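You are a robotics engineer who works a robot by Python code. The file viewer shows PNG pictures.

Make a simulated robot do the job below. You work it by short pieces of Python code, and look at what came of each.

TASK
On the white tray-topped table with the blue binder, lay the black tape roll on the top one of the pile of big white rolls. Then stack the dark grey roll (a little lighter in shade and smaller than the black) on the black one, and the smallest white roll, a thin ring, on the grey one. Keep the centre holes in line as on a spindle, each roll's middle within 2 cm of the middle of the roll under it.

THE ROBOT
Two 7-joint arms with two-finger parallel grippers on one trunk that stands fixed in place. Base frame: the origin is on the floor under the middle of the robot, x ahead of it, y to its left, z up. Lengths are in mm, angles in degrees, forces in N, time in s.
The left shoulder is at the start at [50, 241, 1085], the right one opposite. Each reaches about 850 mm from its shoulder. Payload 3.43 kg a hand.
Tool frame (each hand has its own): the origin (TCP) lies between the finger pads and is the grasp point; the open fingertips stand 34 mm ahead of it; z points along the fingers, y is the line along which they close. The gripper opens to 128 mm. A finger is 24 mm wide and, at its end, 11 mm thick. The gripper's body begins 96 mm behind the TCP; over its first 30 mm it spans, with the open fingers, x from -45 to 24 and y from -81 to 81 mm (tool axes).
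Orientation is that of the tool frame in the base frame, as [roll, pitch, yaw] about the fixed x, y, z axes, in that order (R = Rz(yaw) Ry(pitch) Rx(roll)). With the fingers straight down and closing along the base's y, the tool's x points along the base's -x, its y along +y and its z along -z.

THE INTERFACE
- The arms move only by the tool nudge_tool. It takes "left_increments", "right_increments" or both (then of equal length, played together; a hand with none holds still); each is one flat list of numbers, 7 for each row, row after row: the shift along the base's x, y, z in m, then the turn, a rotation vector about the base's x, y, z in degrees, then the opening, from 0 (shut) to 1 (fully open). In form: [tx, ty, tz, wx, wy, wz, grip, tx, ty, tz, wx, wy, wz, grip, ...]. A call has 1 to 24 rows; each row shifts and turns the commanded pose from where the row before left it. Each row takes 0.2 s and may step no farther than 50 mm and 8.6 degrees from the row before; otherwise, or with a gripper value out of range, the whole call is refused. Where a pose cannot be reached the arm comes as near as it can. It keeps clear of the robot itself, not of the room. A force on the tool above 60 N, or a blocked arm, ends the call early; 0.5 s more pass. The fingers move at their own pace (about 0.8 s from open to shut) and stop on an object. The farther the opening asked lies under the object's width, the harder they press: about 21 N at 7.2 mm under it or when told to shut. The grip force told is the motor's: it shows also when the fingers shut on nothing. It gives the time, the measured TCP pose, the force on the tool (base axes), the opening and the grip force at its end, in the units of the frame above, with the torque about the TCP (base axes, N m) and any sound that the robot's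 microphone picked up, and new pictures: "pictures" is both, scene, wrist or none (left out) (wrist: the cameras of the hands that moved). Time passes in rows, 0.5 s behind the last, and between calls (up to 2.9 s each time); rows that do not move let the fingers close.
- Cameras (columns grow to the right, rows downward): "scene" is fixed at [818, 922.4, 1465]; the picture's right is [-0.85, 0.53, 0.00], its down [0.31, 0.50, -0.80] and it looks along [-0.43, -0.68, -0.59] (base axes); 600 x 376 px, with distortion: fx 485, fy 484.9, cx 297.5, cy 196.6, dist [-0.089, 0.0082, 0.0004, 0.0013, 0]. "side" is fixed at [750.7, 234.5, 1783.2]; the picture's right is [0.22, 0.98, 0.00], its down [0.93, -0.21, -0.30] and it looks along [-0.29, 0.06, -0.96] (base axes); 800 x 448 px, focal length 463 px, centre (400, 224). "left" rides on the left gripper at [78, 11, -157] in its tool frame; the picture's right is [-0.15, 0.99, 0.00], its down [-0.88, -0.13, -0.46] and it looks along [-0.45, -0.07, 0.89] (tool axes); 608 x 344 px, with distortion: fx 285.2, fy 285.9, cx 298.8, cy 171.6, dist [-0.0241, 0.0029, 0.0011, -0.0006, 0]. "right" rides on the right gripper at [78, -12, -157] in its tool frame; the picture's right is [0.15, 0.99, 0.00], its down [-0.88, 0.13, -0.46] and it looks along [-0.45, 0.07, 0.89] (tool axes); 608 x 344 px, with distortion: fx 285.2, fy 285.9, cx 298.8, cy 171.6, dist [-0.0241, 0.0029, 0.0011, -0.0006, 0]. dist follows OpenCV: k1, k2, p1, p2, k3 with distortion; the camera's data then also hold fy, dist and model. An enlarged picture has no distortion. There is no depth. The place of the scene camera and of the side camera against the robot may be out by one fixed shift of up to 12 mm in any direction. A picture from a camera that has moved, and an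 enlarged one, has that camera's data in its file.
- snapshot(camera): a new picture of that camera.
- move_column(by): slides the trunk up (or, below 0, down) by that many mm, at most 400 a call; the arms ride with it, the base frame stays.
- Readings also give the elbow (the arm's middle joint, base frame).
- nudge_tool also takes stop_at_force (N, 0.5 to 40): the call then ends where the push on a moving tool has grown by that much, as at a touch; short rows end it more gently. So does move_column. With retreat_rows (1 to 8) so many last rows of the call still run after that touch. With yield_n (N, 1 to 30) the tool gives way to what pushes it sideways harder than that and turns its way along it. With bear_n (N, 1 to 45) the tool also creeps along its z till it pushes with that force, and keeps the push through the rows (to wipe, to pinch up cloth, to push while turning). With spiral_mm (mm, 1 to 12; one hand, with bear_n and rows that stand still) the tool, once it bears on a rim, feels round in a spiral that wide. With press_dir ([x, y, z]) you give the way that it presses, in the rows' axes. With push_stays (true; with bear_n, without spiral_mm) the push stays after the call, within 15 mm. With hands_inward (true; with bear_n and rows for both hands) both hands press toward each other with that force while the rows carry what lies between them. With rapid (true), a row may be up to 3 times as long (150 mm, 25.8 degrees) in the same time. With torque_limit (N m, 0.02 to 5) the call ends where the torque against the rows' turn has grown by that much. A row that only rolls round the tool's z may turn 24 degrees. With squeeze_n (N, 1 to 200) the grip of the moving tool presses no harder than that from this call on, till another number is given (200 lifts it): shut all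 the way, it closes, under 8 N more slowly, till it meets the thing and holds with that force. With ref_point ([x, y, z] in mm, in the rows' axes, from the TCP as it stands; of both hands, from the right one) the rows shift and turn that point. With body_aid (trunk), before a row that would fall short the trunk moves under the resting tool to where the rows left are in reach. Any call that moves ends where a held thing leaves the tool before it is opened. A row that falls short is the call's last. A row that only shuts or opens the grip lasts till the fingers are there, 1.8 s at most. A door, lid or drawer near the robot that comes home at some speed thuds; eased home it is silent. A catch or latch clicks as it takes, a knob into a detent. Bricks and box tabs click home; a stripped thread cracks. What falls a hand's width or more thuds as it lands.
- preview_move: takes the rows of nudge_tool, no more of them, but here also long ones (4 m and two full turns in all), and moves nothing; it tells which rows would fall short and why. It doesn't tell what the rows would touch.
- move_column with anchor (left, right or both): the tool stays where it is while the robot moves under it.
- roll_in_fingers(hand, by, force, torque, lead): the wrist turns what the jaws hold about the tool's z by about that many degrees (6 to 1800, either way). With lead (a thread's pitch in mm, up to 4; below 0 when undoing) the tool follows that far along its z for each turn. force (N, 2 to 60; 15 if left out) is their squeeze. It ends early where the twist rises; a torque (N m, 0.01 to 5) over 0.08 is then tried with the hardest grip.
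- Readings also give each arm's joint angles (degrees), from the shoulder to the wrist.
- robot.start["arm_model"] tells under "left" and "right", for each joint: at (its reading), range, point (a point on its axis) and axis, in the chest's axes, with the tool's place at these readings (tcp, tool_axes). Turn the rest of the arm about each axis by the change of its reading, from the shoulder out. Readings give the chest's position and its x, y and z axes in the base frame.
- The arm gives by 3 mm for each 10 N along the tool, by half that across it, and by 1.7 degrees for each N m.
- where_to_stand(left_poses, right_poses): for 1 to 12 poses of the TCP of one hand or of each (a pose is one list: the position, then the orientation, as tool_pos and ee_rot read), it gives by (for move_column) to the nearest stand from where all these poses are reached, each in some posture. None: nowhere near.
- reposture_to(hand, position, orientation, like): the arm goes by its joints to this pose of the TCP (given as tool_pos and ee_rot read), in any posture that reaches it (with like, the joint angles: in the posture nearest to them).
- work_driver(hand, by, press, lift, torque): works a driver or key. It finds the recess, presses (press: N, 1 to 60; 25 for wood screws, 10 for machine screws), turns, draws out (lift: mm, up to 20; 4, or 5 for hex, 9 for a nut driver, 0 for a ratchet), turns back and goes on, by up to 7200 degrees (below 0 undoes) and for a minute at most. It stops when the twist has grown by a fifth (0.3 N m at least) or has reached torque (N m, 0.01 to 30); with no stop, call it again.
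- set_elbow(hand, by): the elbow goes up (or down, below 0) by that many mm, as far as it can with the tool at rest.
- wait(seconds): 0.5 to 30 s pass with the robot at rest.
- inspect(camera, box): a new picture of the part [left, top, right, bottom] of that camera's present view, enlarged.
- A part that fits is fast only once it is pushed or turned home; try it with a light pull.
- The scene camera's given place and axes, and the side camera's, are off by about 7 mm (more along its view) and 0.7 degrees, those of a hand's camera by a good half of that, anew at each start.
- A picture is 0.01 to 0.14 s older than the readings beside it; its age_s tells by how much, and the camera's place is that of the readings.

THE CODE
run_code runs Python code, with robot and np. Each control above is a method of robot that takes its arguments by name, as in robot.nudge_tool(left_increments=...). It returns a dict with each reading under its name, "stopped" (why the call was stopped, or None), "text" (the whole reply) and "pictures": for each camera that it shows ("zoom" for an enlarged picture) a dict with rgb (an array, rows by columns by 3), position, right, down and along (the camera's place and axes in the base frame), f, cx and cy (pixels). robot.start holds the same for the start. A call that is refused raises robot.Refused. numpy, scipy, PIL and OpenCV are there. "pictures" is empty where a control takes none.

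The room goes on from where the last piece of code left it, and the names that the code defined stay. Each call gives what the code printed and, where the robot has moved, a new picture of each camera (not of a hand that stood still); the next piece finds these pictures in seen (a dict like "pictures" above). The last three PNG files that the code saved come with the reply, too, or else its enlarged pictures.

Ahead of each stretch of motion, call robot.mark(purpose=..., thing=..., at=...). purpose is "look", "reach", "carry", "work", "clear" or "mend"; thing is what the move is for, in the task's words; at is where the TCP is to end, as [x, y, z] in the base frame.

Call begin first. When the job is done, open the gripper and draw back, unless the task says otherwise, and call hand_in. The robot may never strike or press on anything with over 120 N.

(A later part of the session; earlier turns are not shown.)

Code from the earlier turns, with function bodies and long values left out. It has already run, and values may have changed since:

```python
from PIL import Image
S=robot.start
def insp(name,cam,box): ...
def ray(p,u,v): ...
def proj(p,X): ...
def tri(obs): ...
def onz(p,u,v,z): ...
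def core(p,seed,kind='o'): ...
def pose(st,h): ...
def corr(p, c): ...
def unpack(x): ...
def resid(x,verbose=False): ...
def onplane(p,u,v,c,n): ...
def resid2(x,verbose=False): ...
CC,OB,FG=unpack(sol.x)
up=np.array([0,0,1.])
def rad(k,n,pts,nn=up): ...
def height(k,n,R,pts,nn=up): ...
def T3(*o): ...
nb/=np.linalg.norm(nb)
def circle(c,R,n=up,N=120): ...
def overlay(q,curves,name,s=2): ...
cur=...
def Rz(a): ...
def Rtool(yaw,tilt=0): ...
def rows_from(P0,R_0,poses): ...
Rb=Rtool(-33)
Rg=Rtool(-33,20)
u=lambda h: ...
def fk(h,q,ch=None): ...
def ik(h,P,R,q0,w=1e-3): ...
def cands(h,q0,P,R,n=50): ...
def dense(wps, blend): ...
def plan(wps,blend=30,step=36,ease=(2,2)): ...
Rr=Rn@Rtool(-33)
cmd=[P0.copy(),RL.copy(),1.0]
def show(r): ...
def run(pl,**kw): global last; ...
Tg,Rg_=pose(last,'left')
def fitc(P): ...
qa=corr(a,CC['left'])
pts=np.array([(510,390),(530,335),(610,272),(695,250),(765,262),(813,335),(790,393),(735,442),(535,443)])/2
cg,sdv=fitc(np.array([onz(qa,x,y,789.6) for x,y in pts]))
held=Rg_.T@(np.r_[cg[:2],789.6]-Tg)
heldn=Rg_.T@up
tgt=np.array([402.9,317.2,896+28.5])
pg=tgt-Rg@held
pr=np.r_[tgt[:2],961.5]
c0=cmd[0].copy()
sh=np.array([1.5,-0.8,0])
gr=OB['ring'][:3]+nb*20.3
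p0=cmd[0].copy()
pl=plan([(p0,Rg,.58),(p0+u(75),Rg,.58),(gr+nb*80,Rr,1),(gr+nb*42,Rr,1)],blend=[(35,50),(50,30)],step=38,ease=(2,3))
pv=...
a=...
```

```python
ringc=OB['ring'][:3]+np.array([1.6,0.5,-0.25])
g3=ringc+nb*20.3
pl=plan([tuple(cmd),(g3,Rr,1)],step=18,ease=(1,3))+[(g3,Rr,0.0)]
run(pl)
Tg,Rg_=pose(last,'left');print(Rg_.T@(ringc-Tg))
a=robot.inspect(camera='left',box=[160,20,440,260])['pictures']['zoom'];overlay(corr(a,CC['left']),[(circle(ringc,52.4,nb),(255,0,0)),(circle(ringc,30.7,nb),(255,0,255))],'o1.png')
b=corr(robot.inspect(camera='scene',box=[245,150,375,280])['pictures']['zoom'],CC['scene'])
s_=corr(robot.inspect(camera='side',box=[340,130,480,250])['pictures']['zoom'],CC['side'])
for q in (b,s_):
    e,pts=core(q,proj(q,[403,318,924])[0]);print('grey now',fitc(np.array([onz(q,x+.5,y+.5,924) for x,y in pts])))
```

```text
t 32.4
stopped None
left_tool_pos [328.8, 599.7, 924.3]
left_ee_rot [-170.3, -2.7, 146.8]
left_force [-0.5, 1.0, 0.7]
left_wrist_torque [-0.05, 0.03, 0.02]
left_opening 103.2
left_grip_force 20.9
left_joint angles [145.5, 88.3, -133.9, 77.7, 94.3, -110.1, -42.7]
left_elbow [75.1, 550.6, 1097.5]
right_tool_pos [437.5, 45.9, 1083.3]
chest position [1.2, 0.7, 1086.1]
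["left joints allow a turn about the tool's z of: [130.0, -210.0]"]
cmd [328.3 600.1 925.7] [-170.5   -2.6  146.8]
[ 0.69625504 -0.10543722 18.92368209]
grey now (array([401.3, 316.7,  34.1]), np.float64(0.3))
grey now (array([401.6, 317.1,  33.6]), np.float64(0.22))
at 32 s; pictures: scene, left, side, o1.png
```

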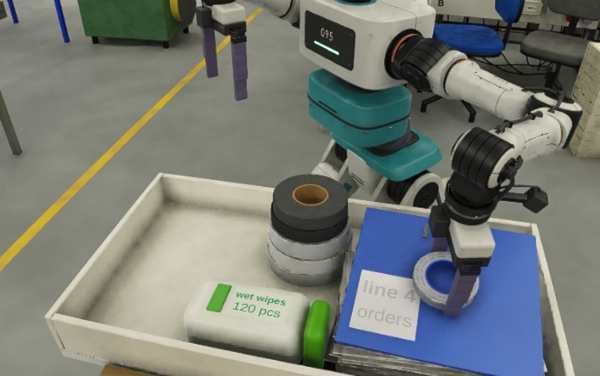

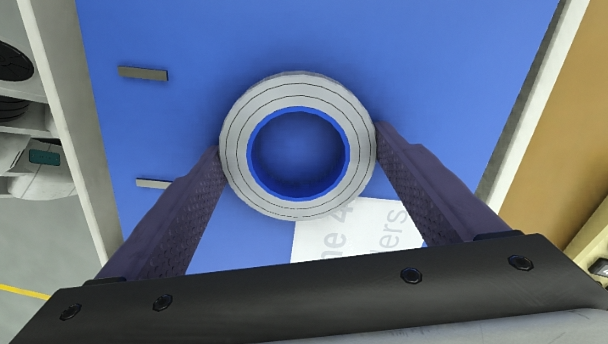

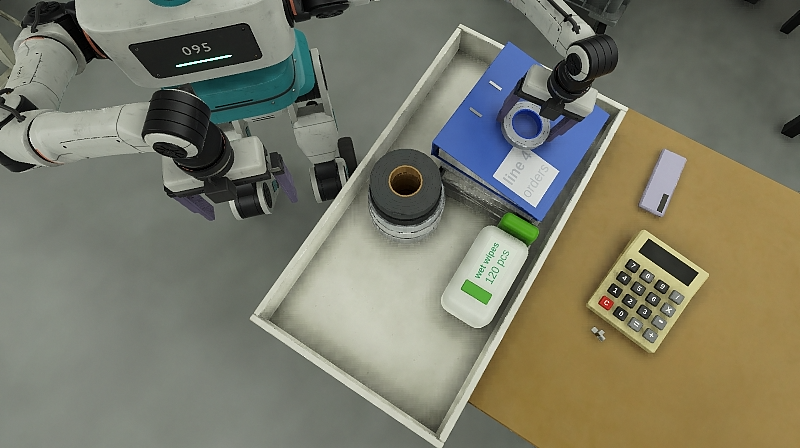

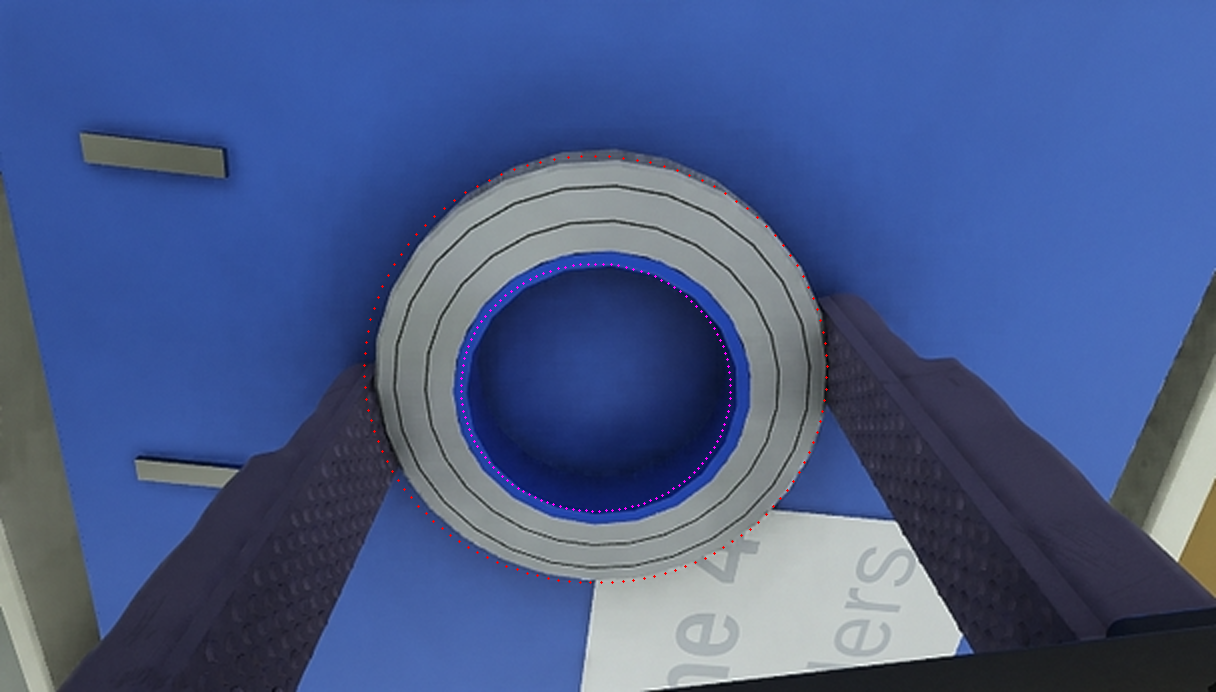

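```python
held=Rg_.T@(ringc-Tg);heldn=Rg_.T@nb
pr=np.array([402.0,317.0,924+17.3])-Rb@held;print(pr)
p0=cmd[0].copy()
pl=plan([(p0,Rr,0),(p0+np.array([8,-4,66]),Rr,0),(pr+u(34),Rb,0),(pr+u(14),Rb,0)],blend=[(48,60),(45,20)],step=34,ease=(2,4))
Pend=np.array([400,350,1075.]);Rend=Rtool(-33,10)
pv=robot.preview_move(left_increments=rows_from(cmd[0],cmd[1],pl+[(pr,Rb,0),(pr+u(50),Rb,1),(Pend,Rend,1)]));print(len(pl),pv['text'])
if 'every row' in pv['text']:
    robot.mark(purpose='carry',thing='smallest white roll',at=pr.round(0).tolist())
    run(pl)
    T,R=pose(last,'left');c=T+R@held;n=R@heldn;print(c,n)
    cu=[(circle(c,52,n),(255,0,0)),(circle(c-17.3*n,52,n),(0,255,0)),(circle([401.5,316.9,924],71.5),(255,255,0))]
    a=robot.inspect(camera='left',box=[160,20,440,260])['pictures']['zoom'];b=robot.inspect(camera='scene',box=[245,140,375,270])['pictures']['zoom']
    overlay(corr(a,CC['left']),cu,'o1.png');overlay(corr(b,CC['scene']),cu,'o2.png')
```

```text
[402.64135384 316.70921942 960.22368209]
14 every row is in reach
t 35.5
stopped None
left_tool_pos [401.6, 318.3, 973.9]
left_ee_rot [-179.8, -0.1, 147.2]
left_force [-0.1, 1.0, -1.9]
left_wrist_torque [-0.01, 0.01, -0.03]
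left_opening 103.2
left_grip_force 21.3
left_joint angles [134.9, 62.5, -121.4, 110.3, 111.5, -92.4, 9.8]
left_elbow [172.8, 507.4, 1191.0]
right_tool_pos [437.6, 46.0, 1083.2]
chest position [-0.2, 0.0, 1086.0]
["left joints allow a turn about the tool's z of: [180.0, -160.0]"]
cmd [402.6 316.7 974.2] [180.   0. 147.]
[400.89409167 318.55090669 954.97804526] [-4.07256392e-04 -7.15528038e-04  9.99999661e-01]
at 36 s; pictures: scene, left, side, o1.png, o2.png
```

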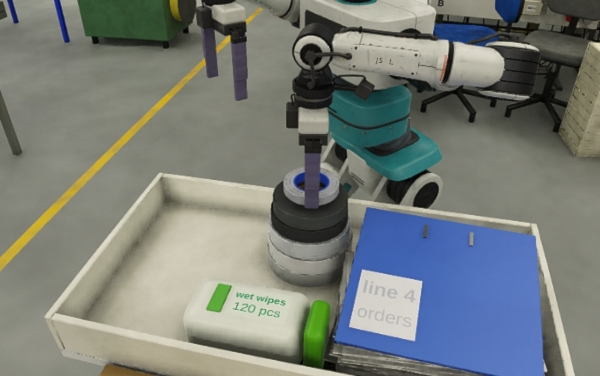

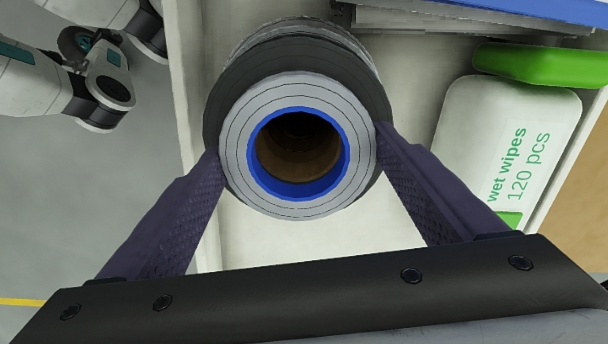

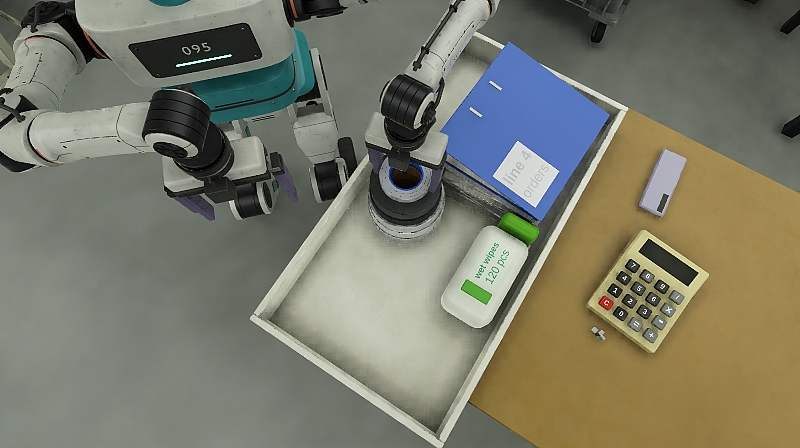

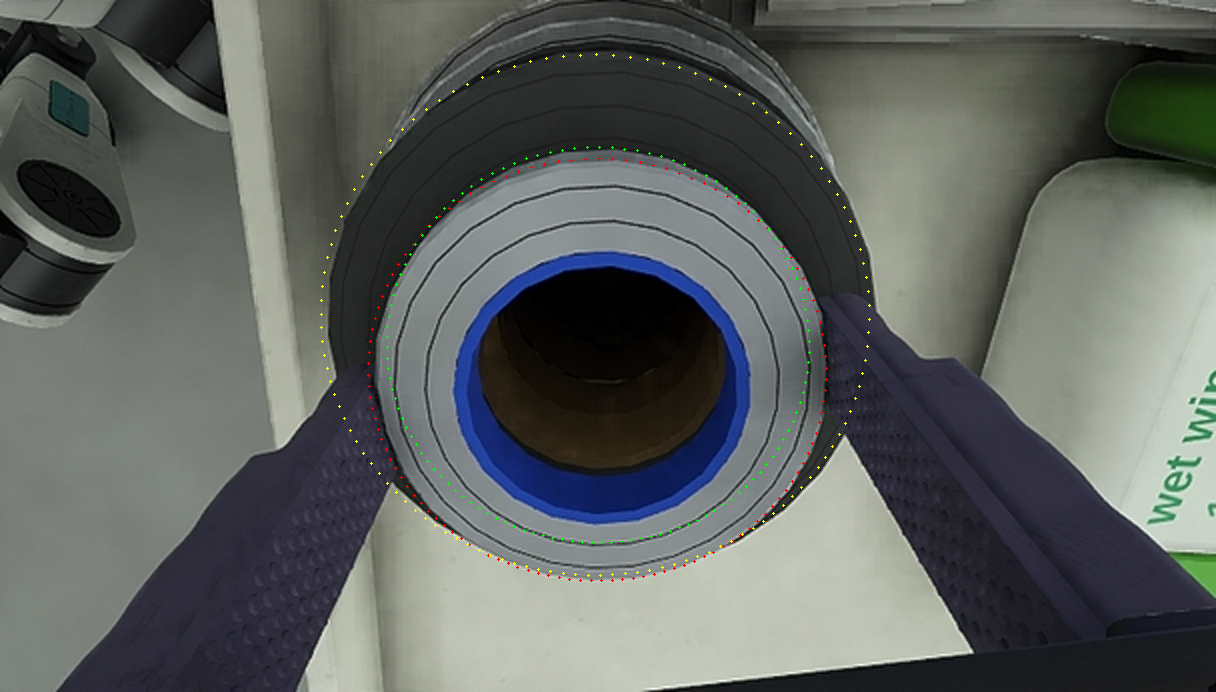

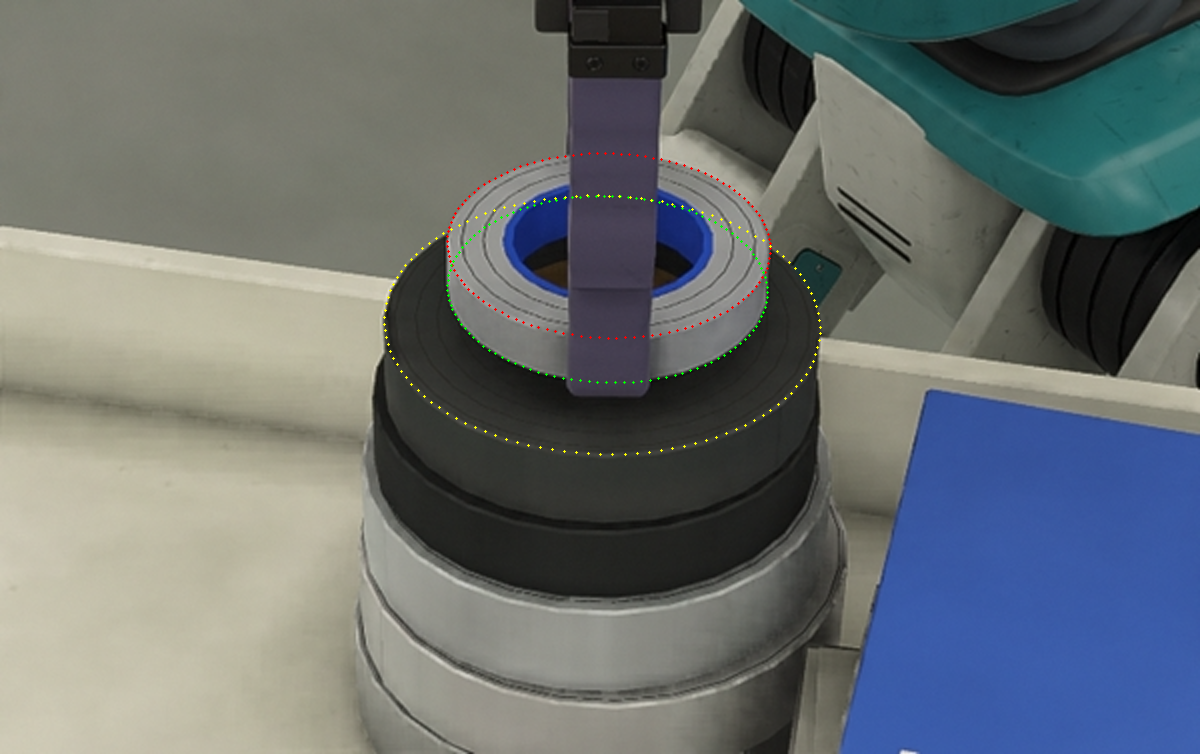

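```python
c0=cmd[0].copy();sh=np.array([0.5,-0.5,0])
pl=[(c0+sh*min(1,(i+1)/2)-u(d),Rb,0) for i,d in enumerate([4,8,11,12.8,14,15,16,17])]
run(pl,stop_at_force=2.5)
```

```text
t 37.2
stopped stopped in row 6 (left hand): the force on the tool changed by as much as was asked; the commanded pose now lies on the row's line, as far along as the tool got
left_tool_pos [403.0, 316.8, 961.4]
left_ee_rot [-179.8, -0.1, 147.2]
left_force [-0.5, -0.3, 0.5]
left_wrist_torque [0.04, 0.01, 0.04]
left_opening 103.2
left_grip_force 21.4
left_joint angles [133.3, 62.7, -121.7, 111.0, 110.2, -90.8, 10.2]
left_elbow [170.8, 507.6, 1181.6]
right_tool_pos [437.4, 45.8, 1083.3]
chest position [-0.3, -0.2, 1086.0]
["left joints allow a turn about the tool's z of: [180.0, -160.0]", "stopped in row 6 (left hand): the force on the tool changed by as much as was asked; the commanded pose now lies on the row's line, as far along as the tool got"]
cmd [403.  316.8 961.4] [-1.798e+02 -1.000e-01  1.472e+02]
at 37 s; pictures: scene, left, side
```

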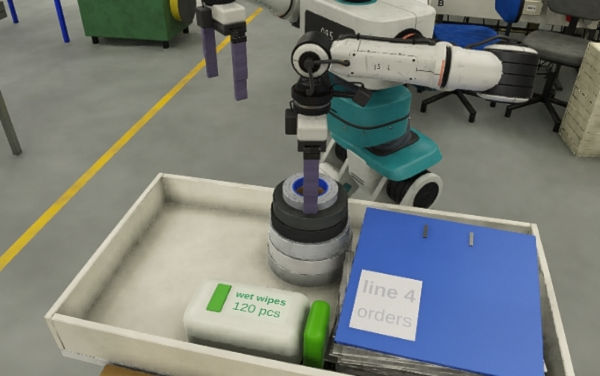

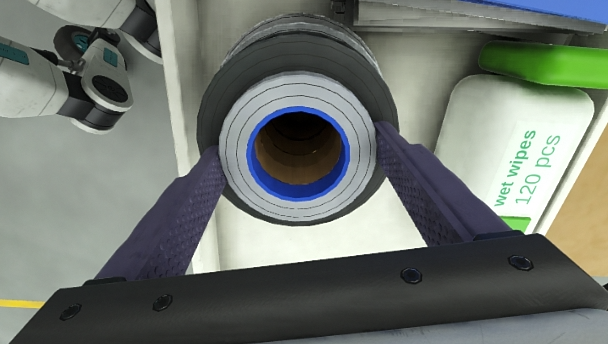

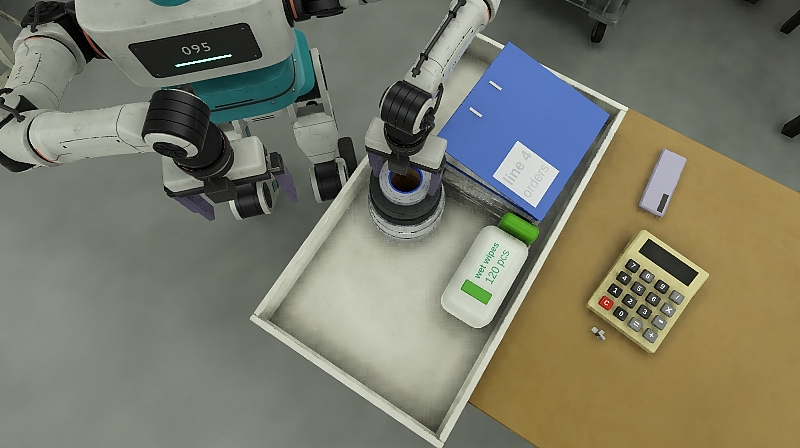

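```python
cmd[0]=np.r_[(c0+sh)[:2],961.4];cmd[1]=Rb.copy();p0=cmd[0].copy()
Pend=np.array([385,345,1105.]);Rend=Rb
pl=plan([(p0,Rb,1),(p0+u(70),Rb,1),(Pend,Rend,1)],blend=[30],step=34,ease=(2,2))
pv=robot.preview_move(left_increments=rows_from(cmd[0],cmd[1],pl));print(len(pl),pv['text'])
if 'every row' in pv['text']:
    robot.mark(purpose='clear',thing='smallest white roll',at=Pend.tolist())
    run([(p0,Rb,1)]+pl)
    cu=[(circle([402.3,317,942],52),(255,0,0)),(circle([402.3,317,942],30.7),(255,0,255)),(circle([401.5,316.9,924],71.5),(255,255,0)),(circle([402.9,316.8,896],74.5),(0,255,0)),(circle(OB['pile'][:3],79.3),(0,255,255))]
    b=robot.inspect(camera='scene',box=[245,160,375,295])['pictures']['zoom'];s_=robot.inspect(camera='side',box=[340,130,480,250])['pictures']['zoom']
    overlay(corr(b,CC['scene']),cu,'o1.png');overlay(corr(s_,CC['side']),cu,'o2.png')
    now=robot.snapshot(camera='side')['pictures']['side']['rgb']
    Image.fromarray(np.clip(np.abs(now.astype(int)-S['pictures']['side']['rgb'])*3,0,255).astype(np.uint8)).save('o3.png')
```

```text
7 every row is in reach
t 39.7
stopped None
left_tool_pos [382.5, 346.7, 1104.6]
left_ee_rot [-179.8, 0.0, 147.2]
left_force [0.7, 0.0, -0.7]
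left_wrist_torque [-0.02, -0.02, 0.0]
left_opening 128.1
left_grip_force 0.1
left_joint angles [146.1, 59.8, -114.8, 97.2, 120.3, -111.2, 4.2]
left_elbow [154.9, 499.0, 1224.4]
right_tool_pos [437.5, 45.8, 1083.4]
chest position [1.1, -0.0, 1085.5]
["left joints allow a turn about the tool's z of: [170.0, -170.0]"]
cmd [ 385.  345. 1105.] [180.   0. 147.]
at 40 s; pictures: scene, left, side, o1.png, o2.png, o3.png
```

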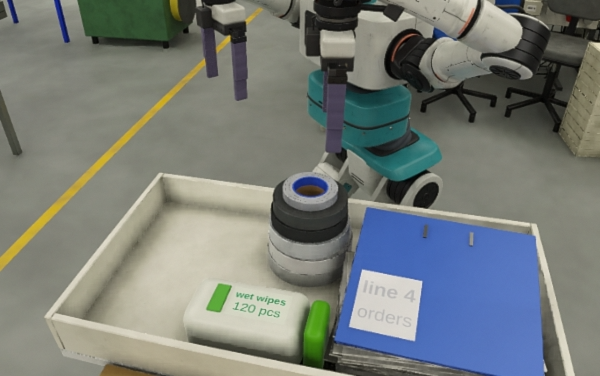

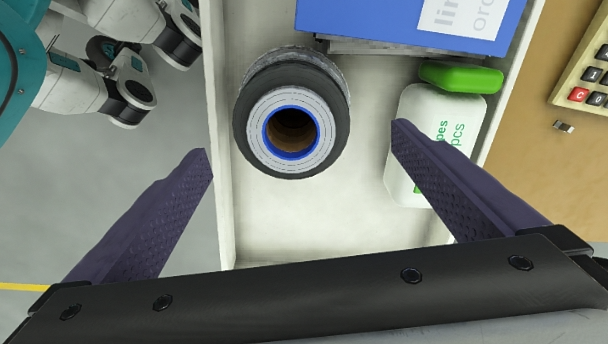

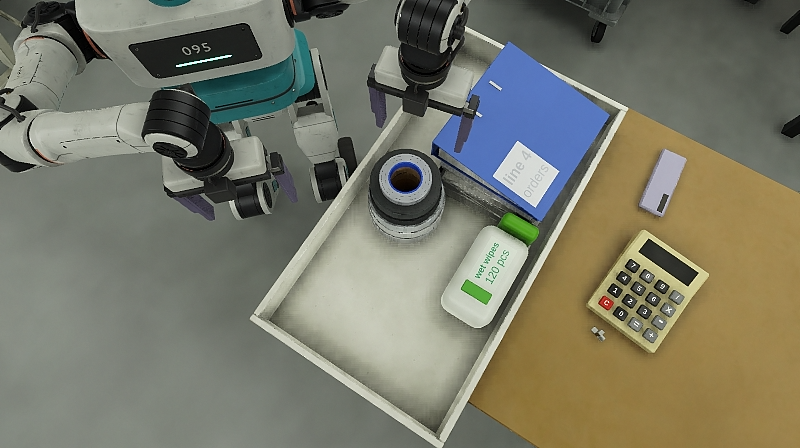

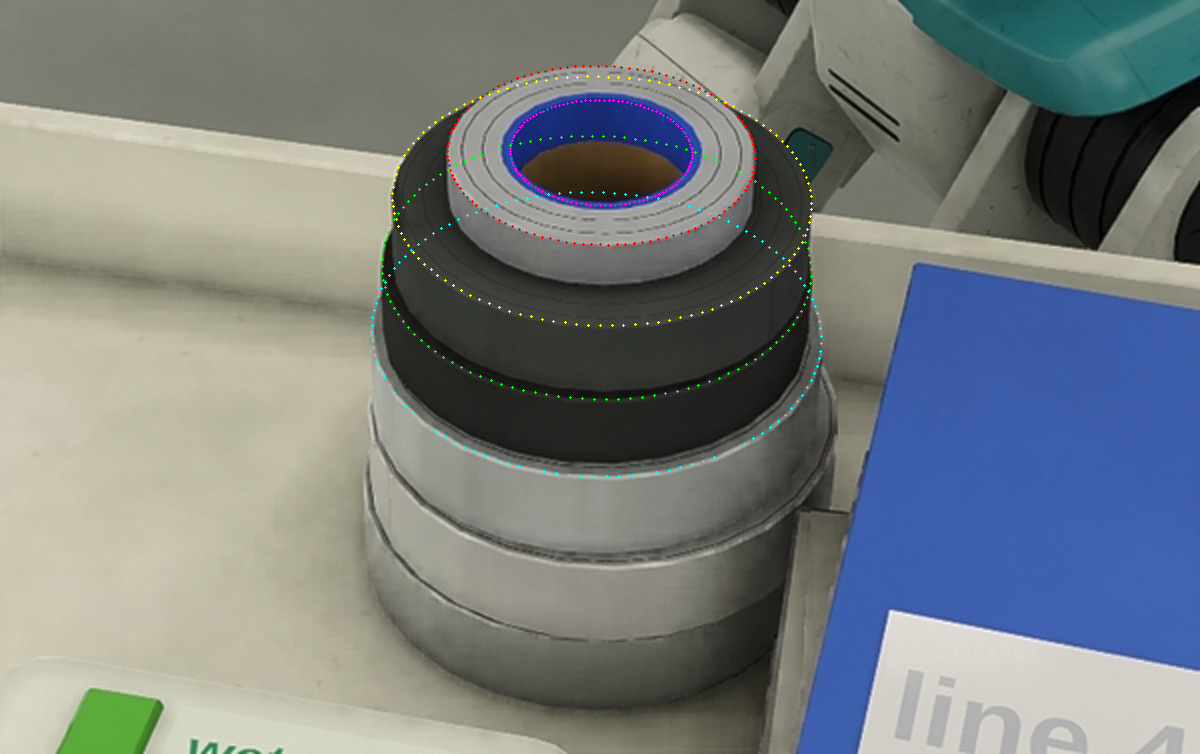

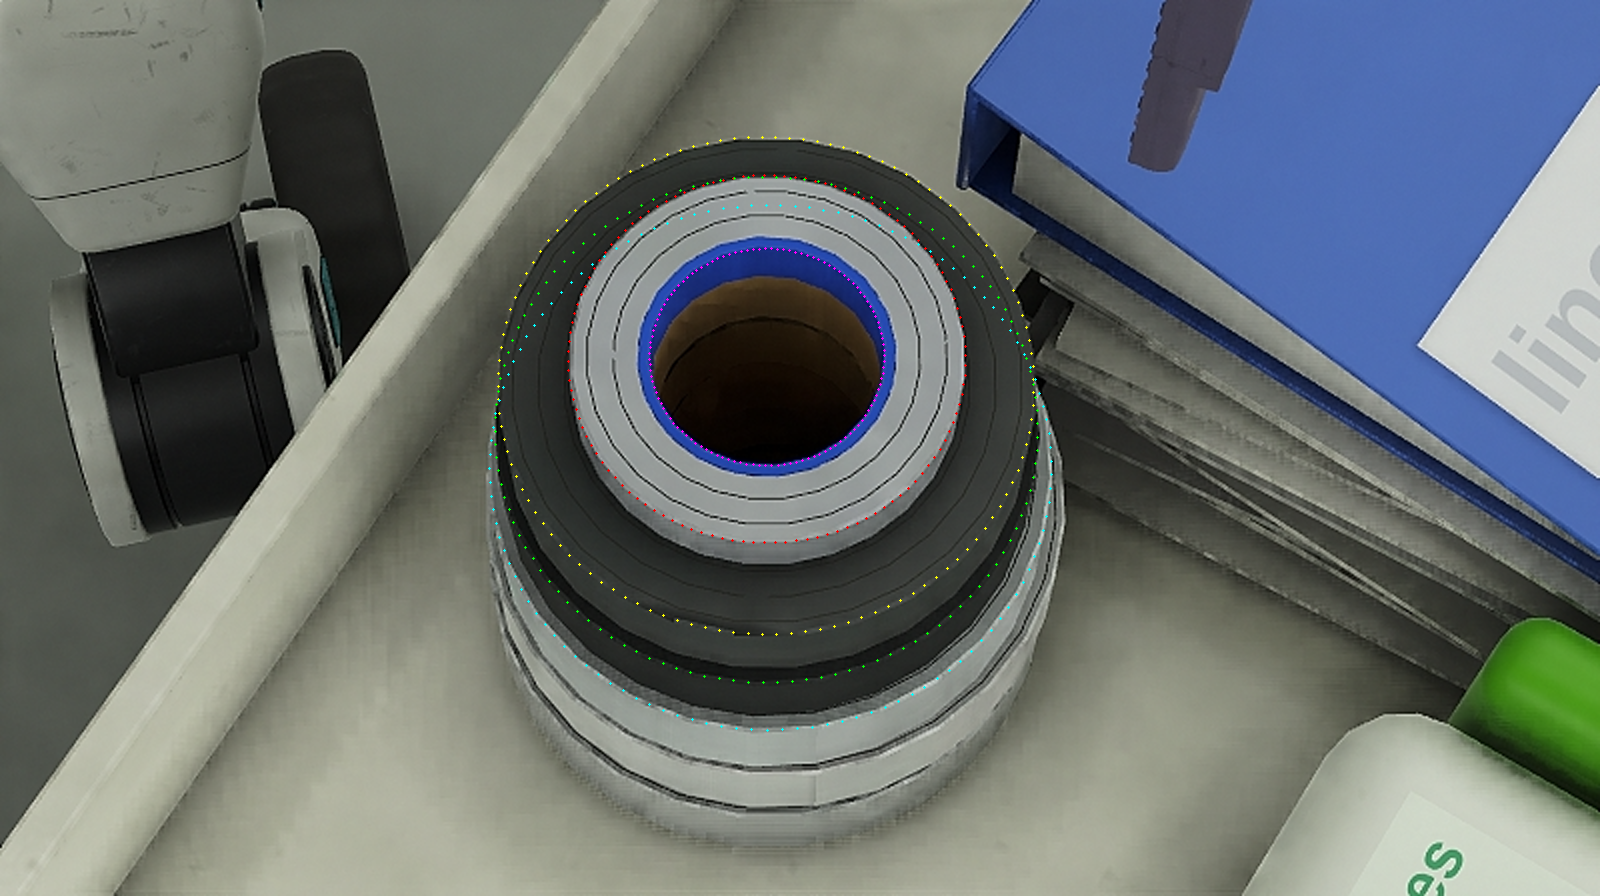

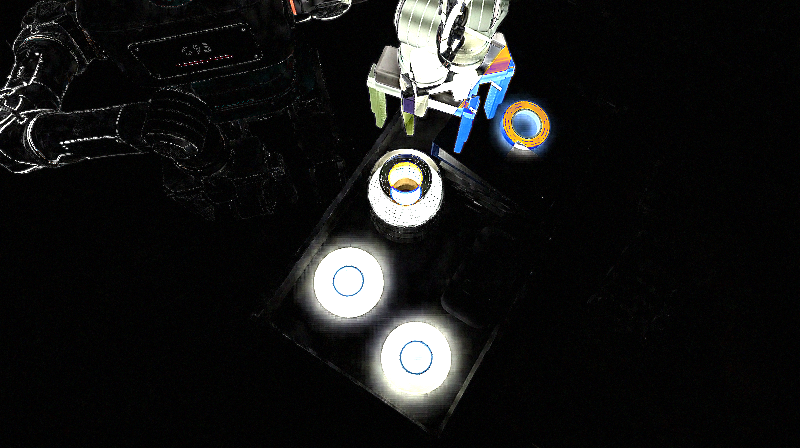

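Request:
hand_in()

```text
Handed in.
```

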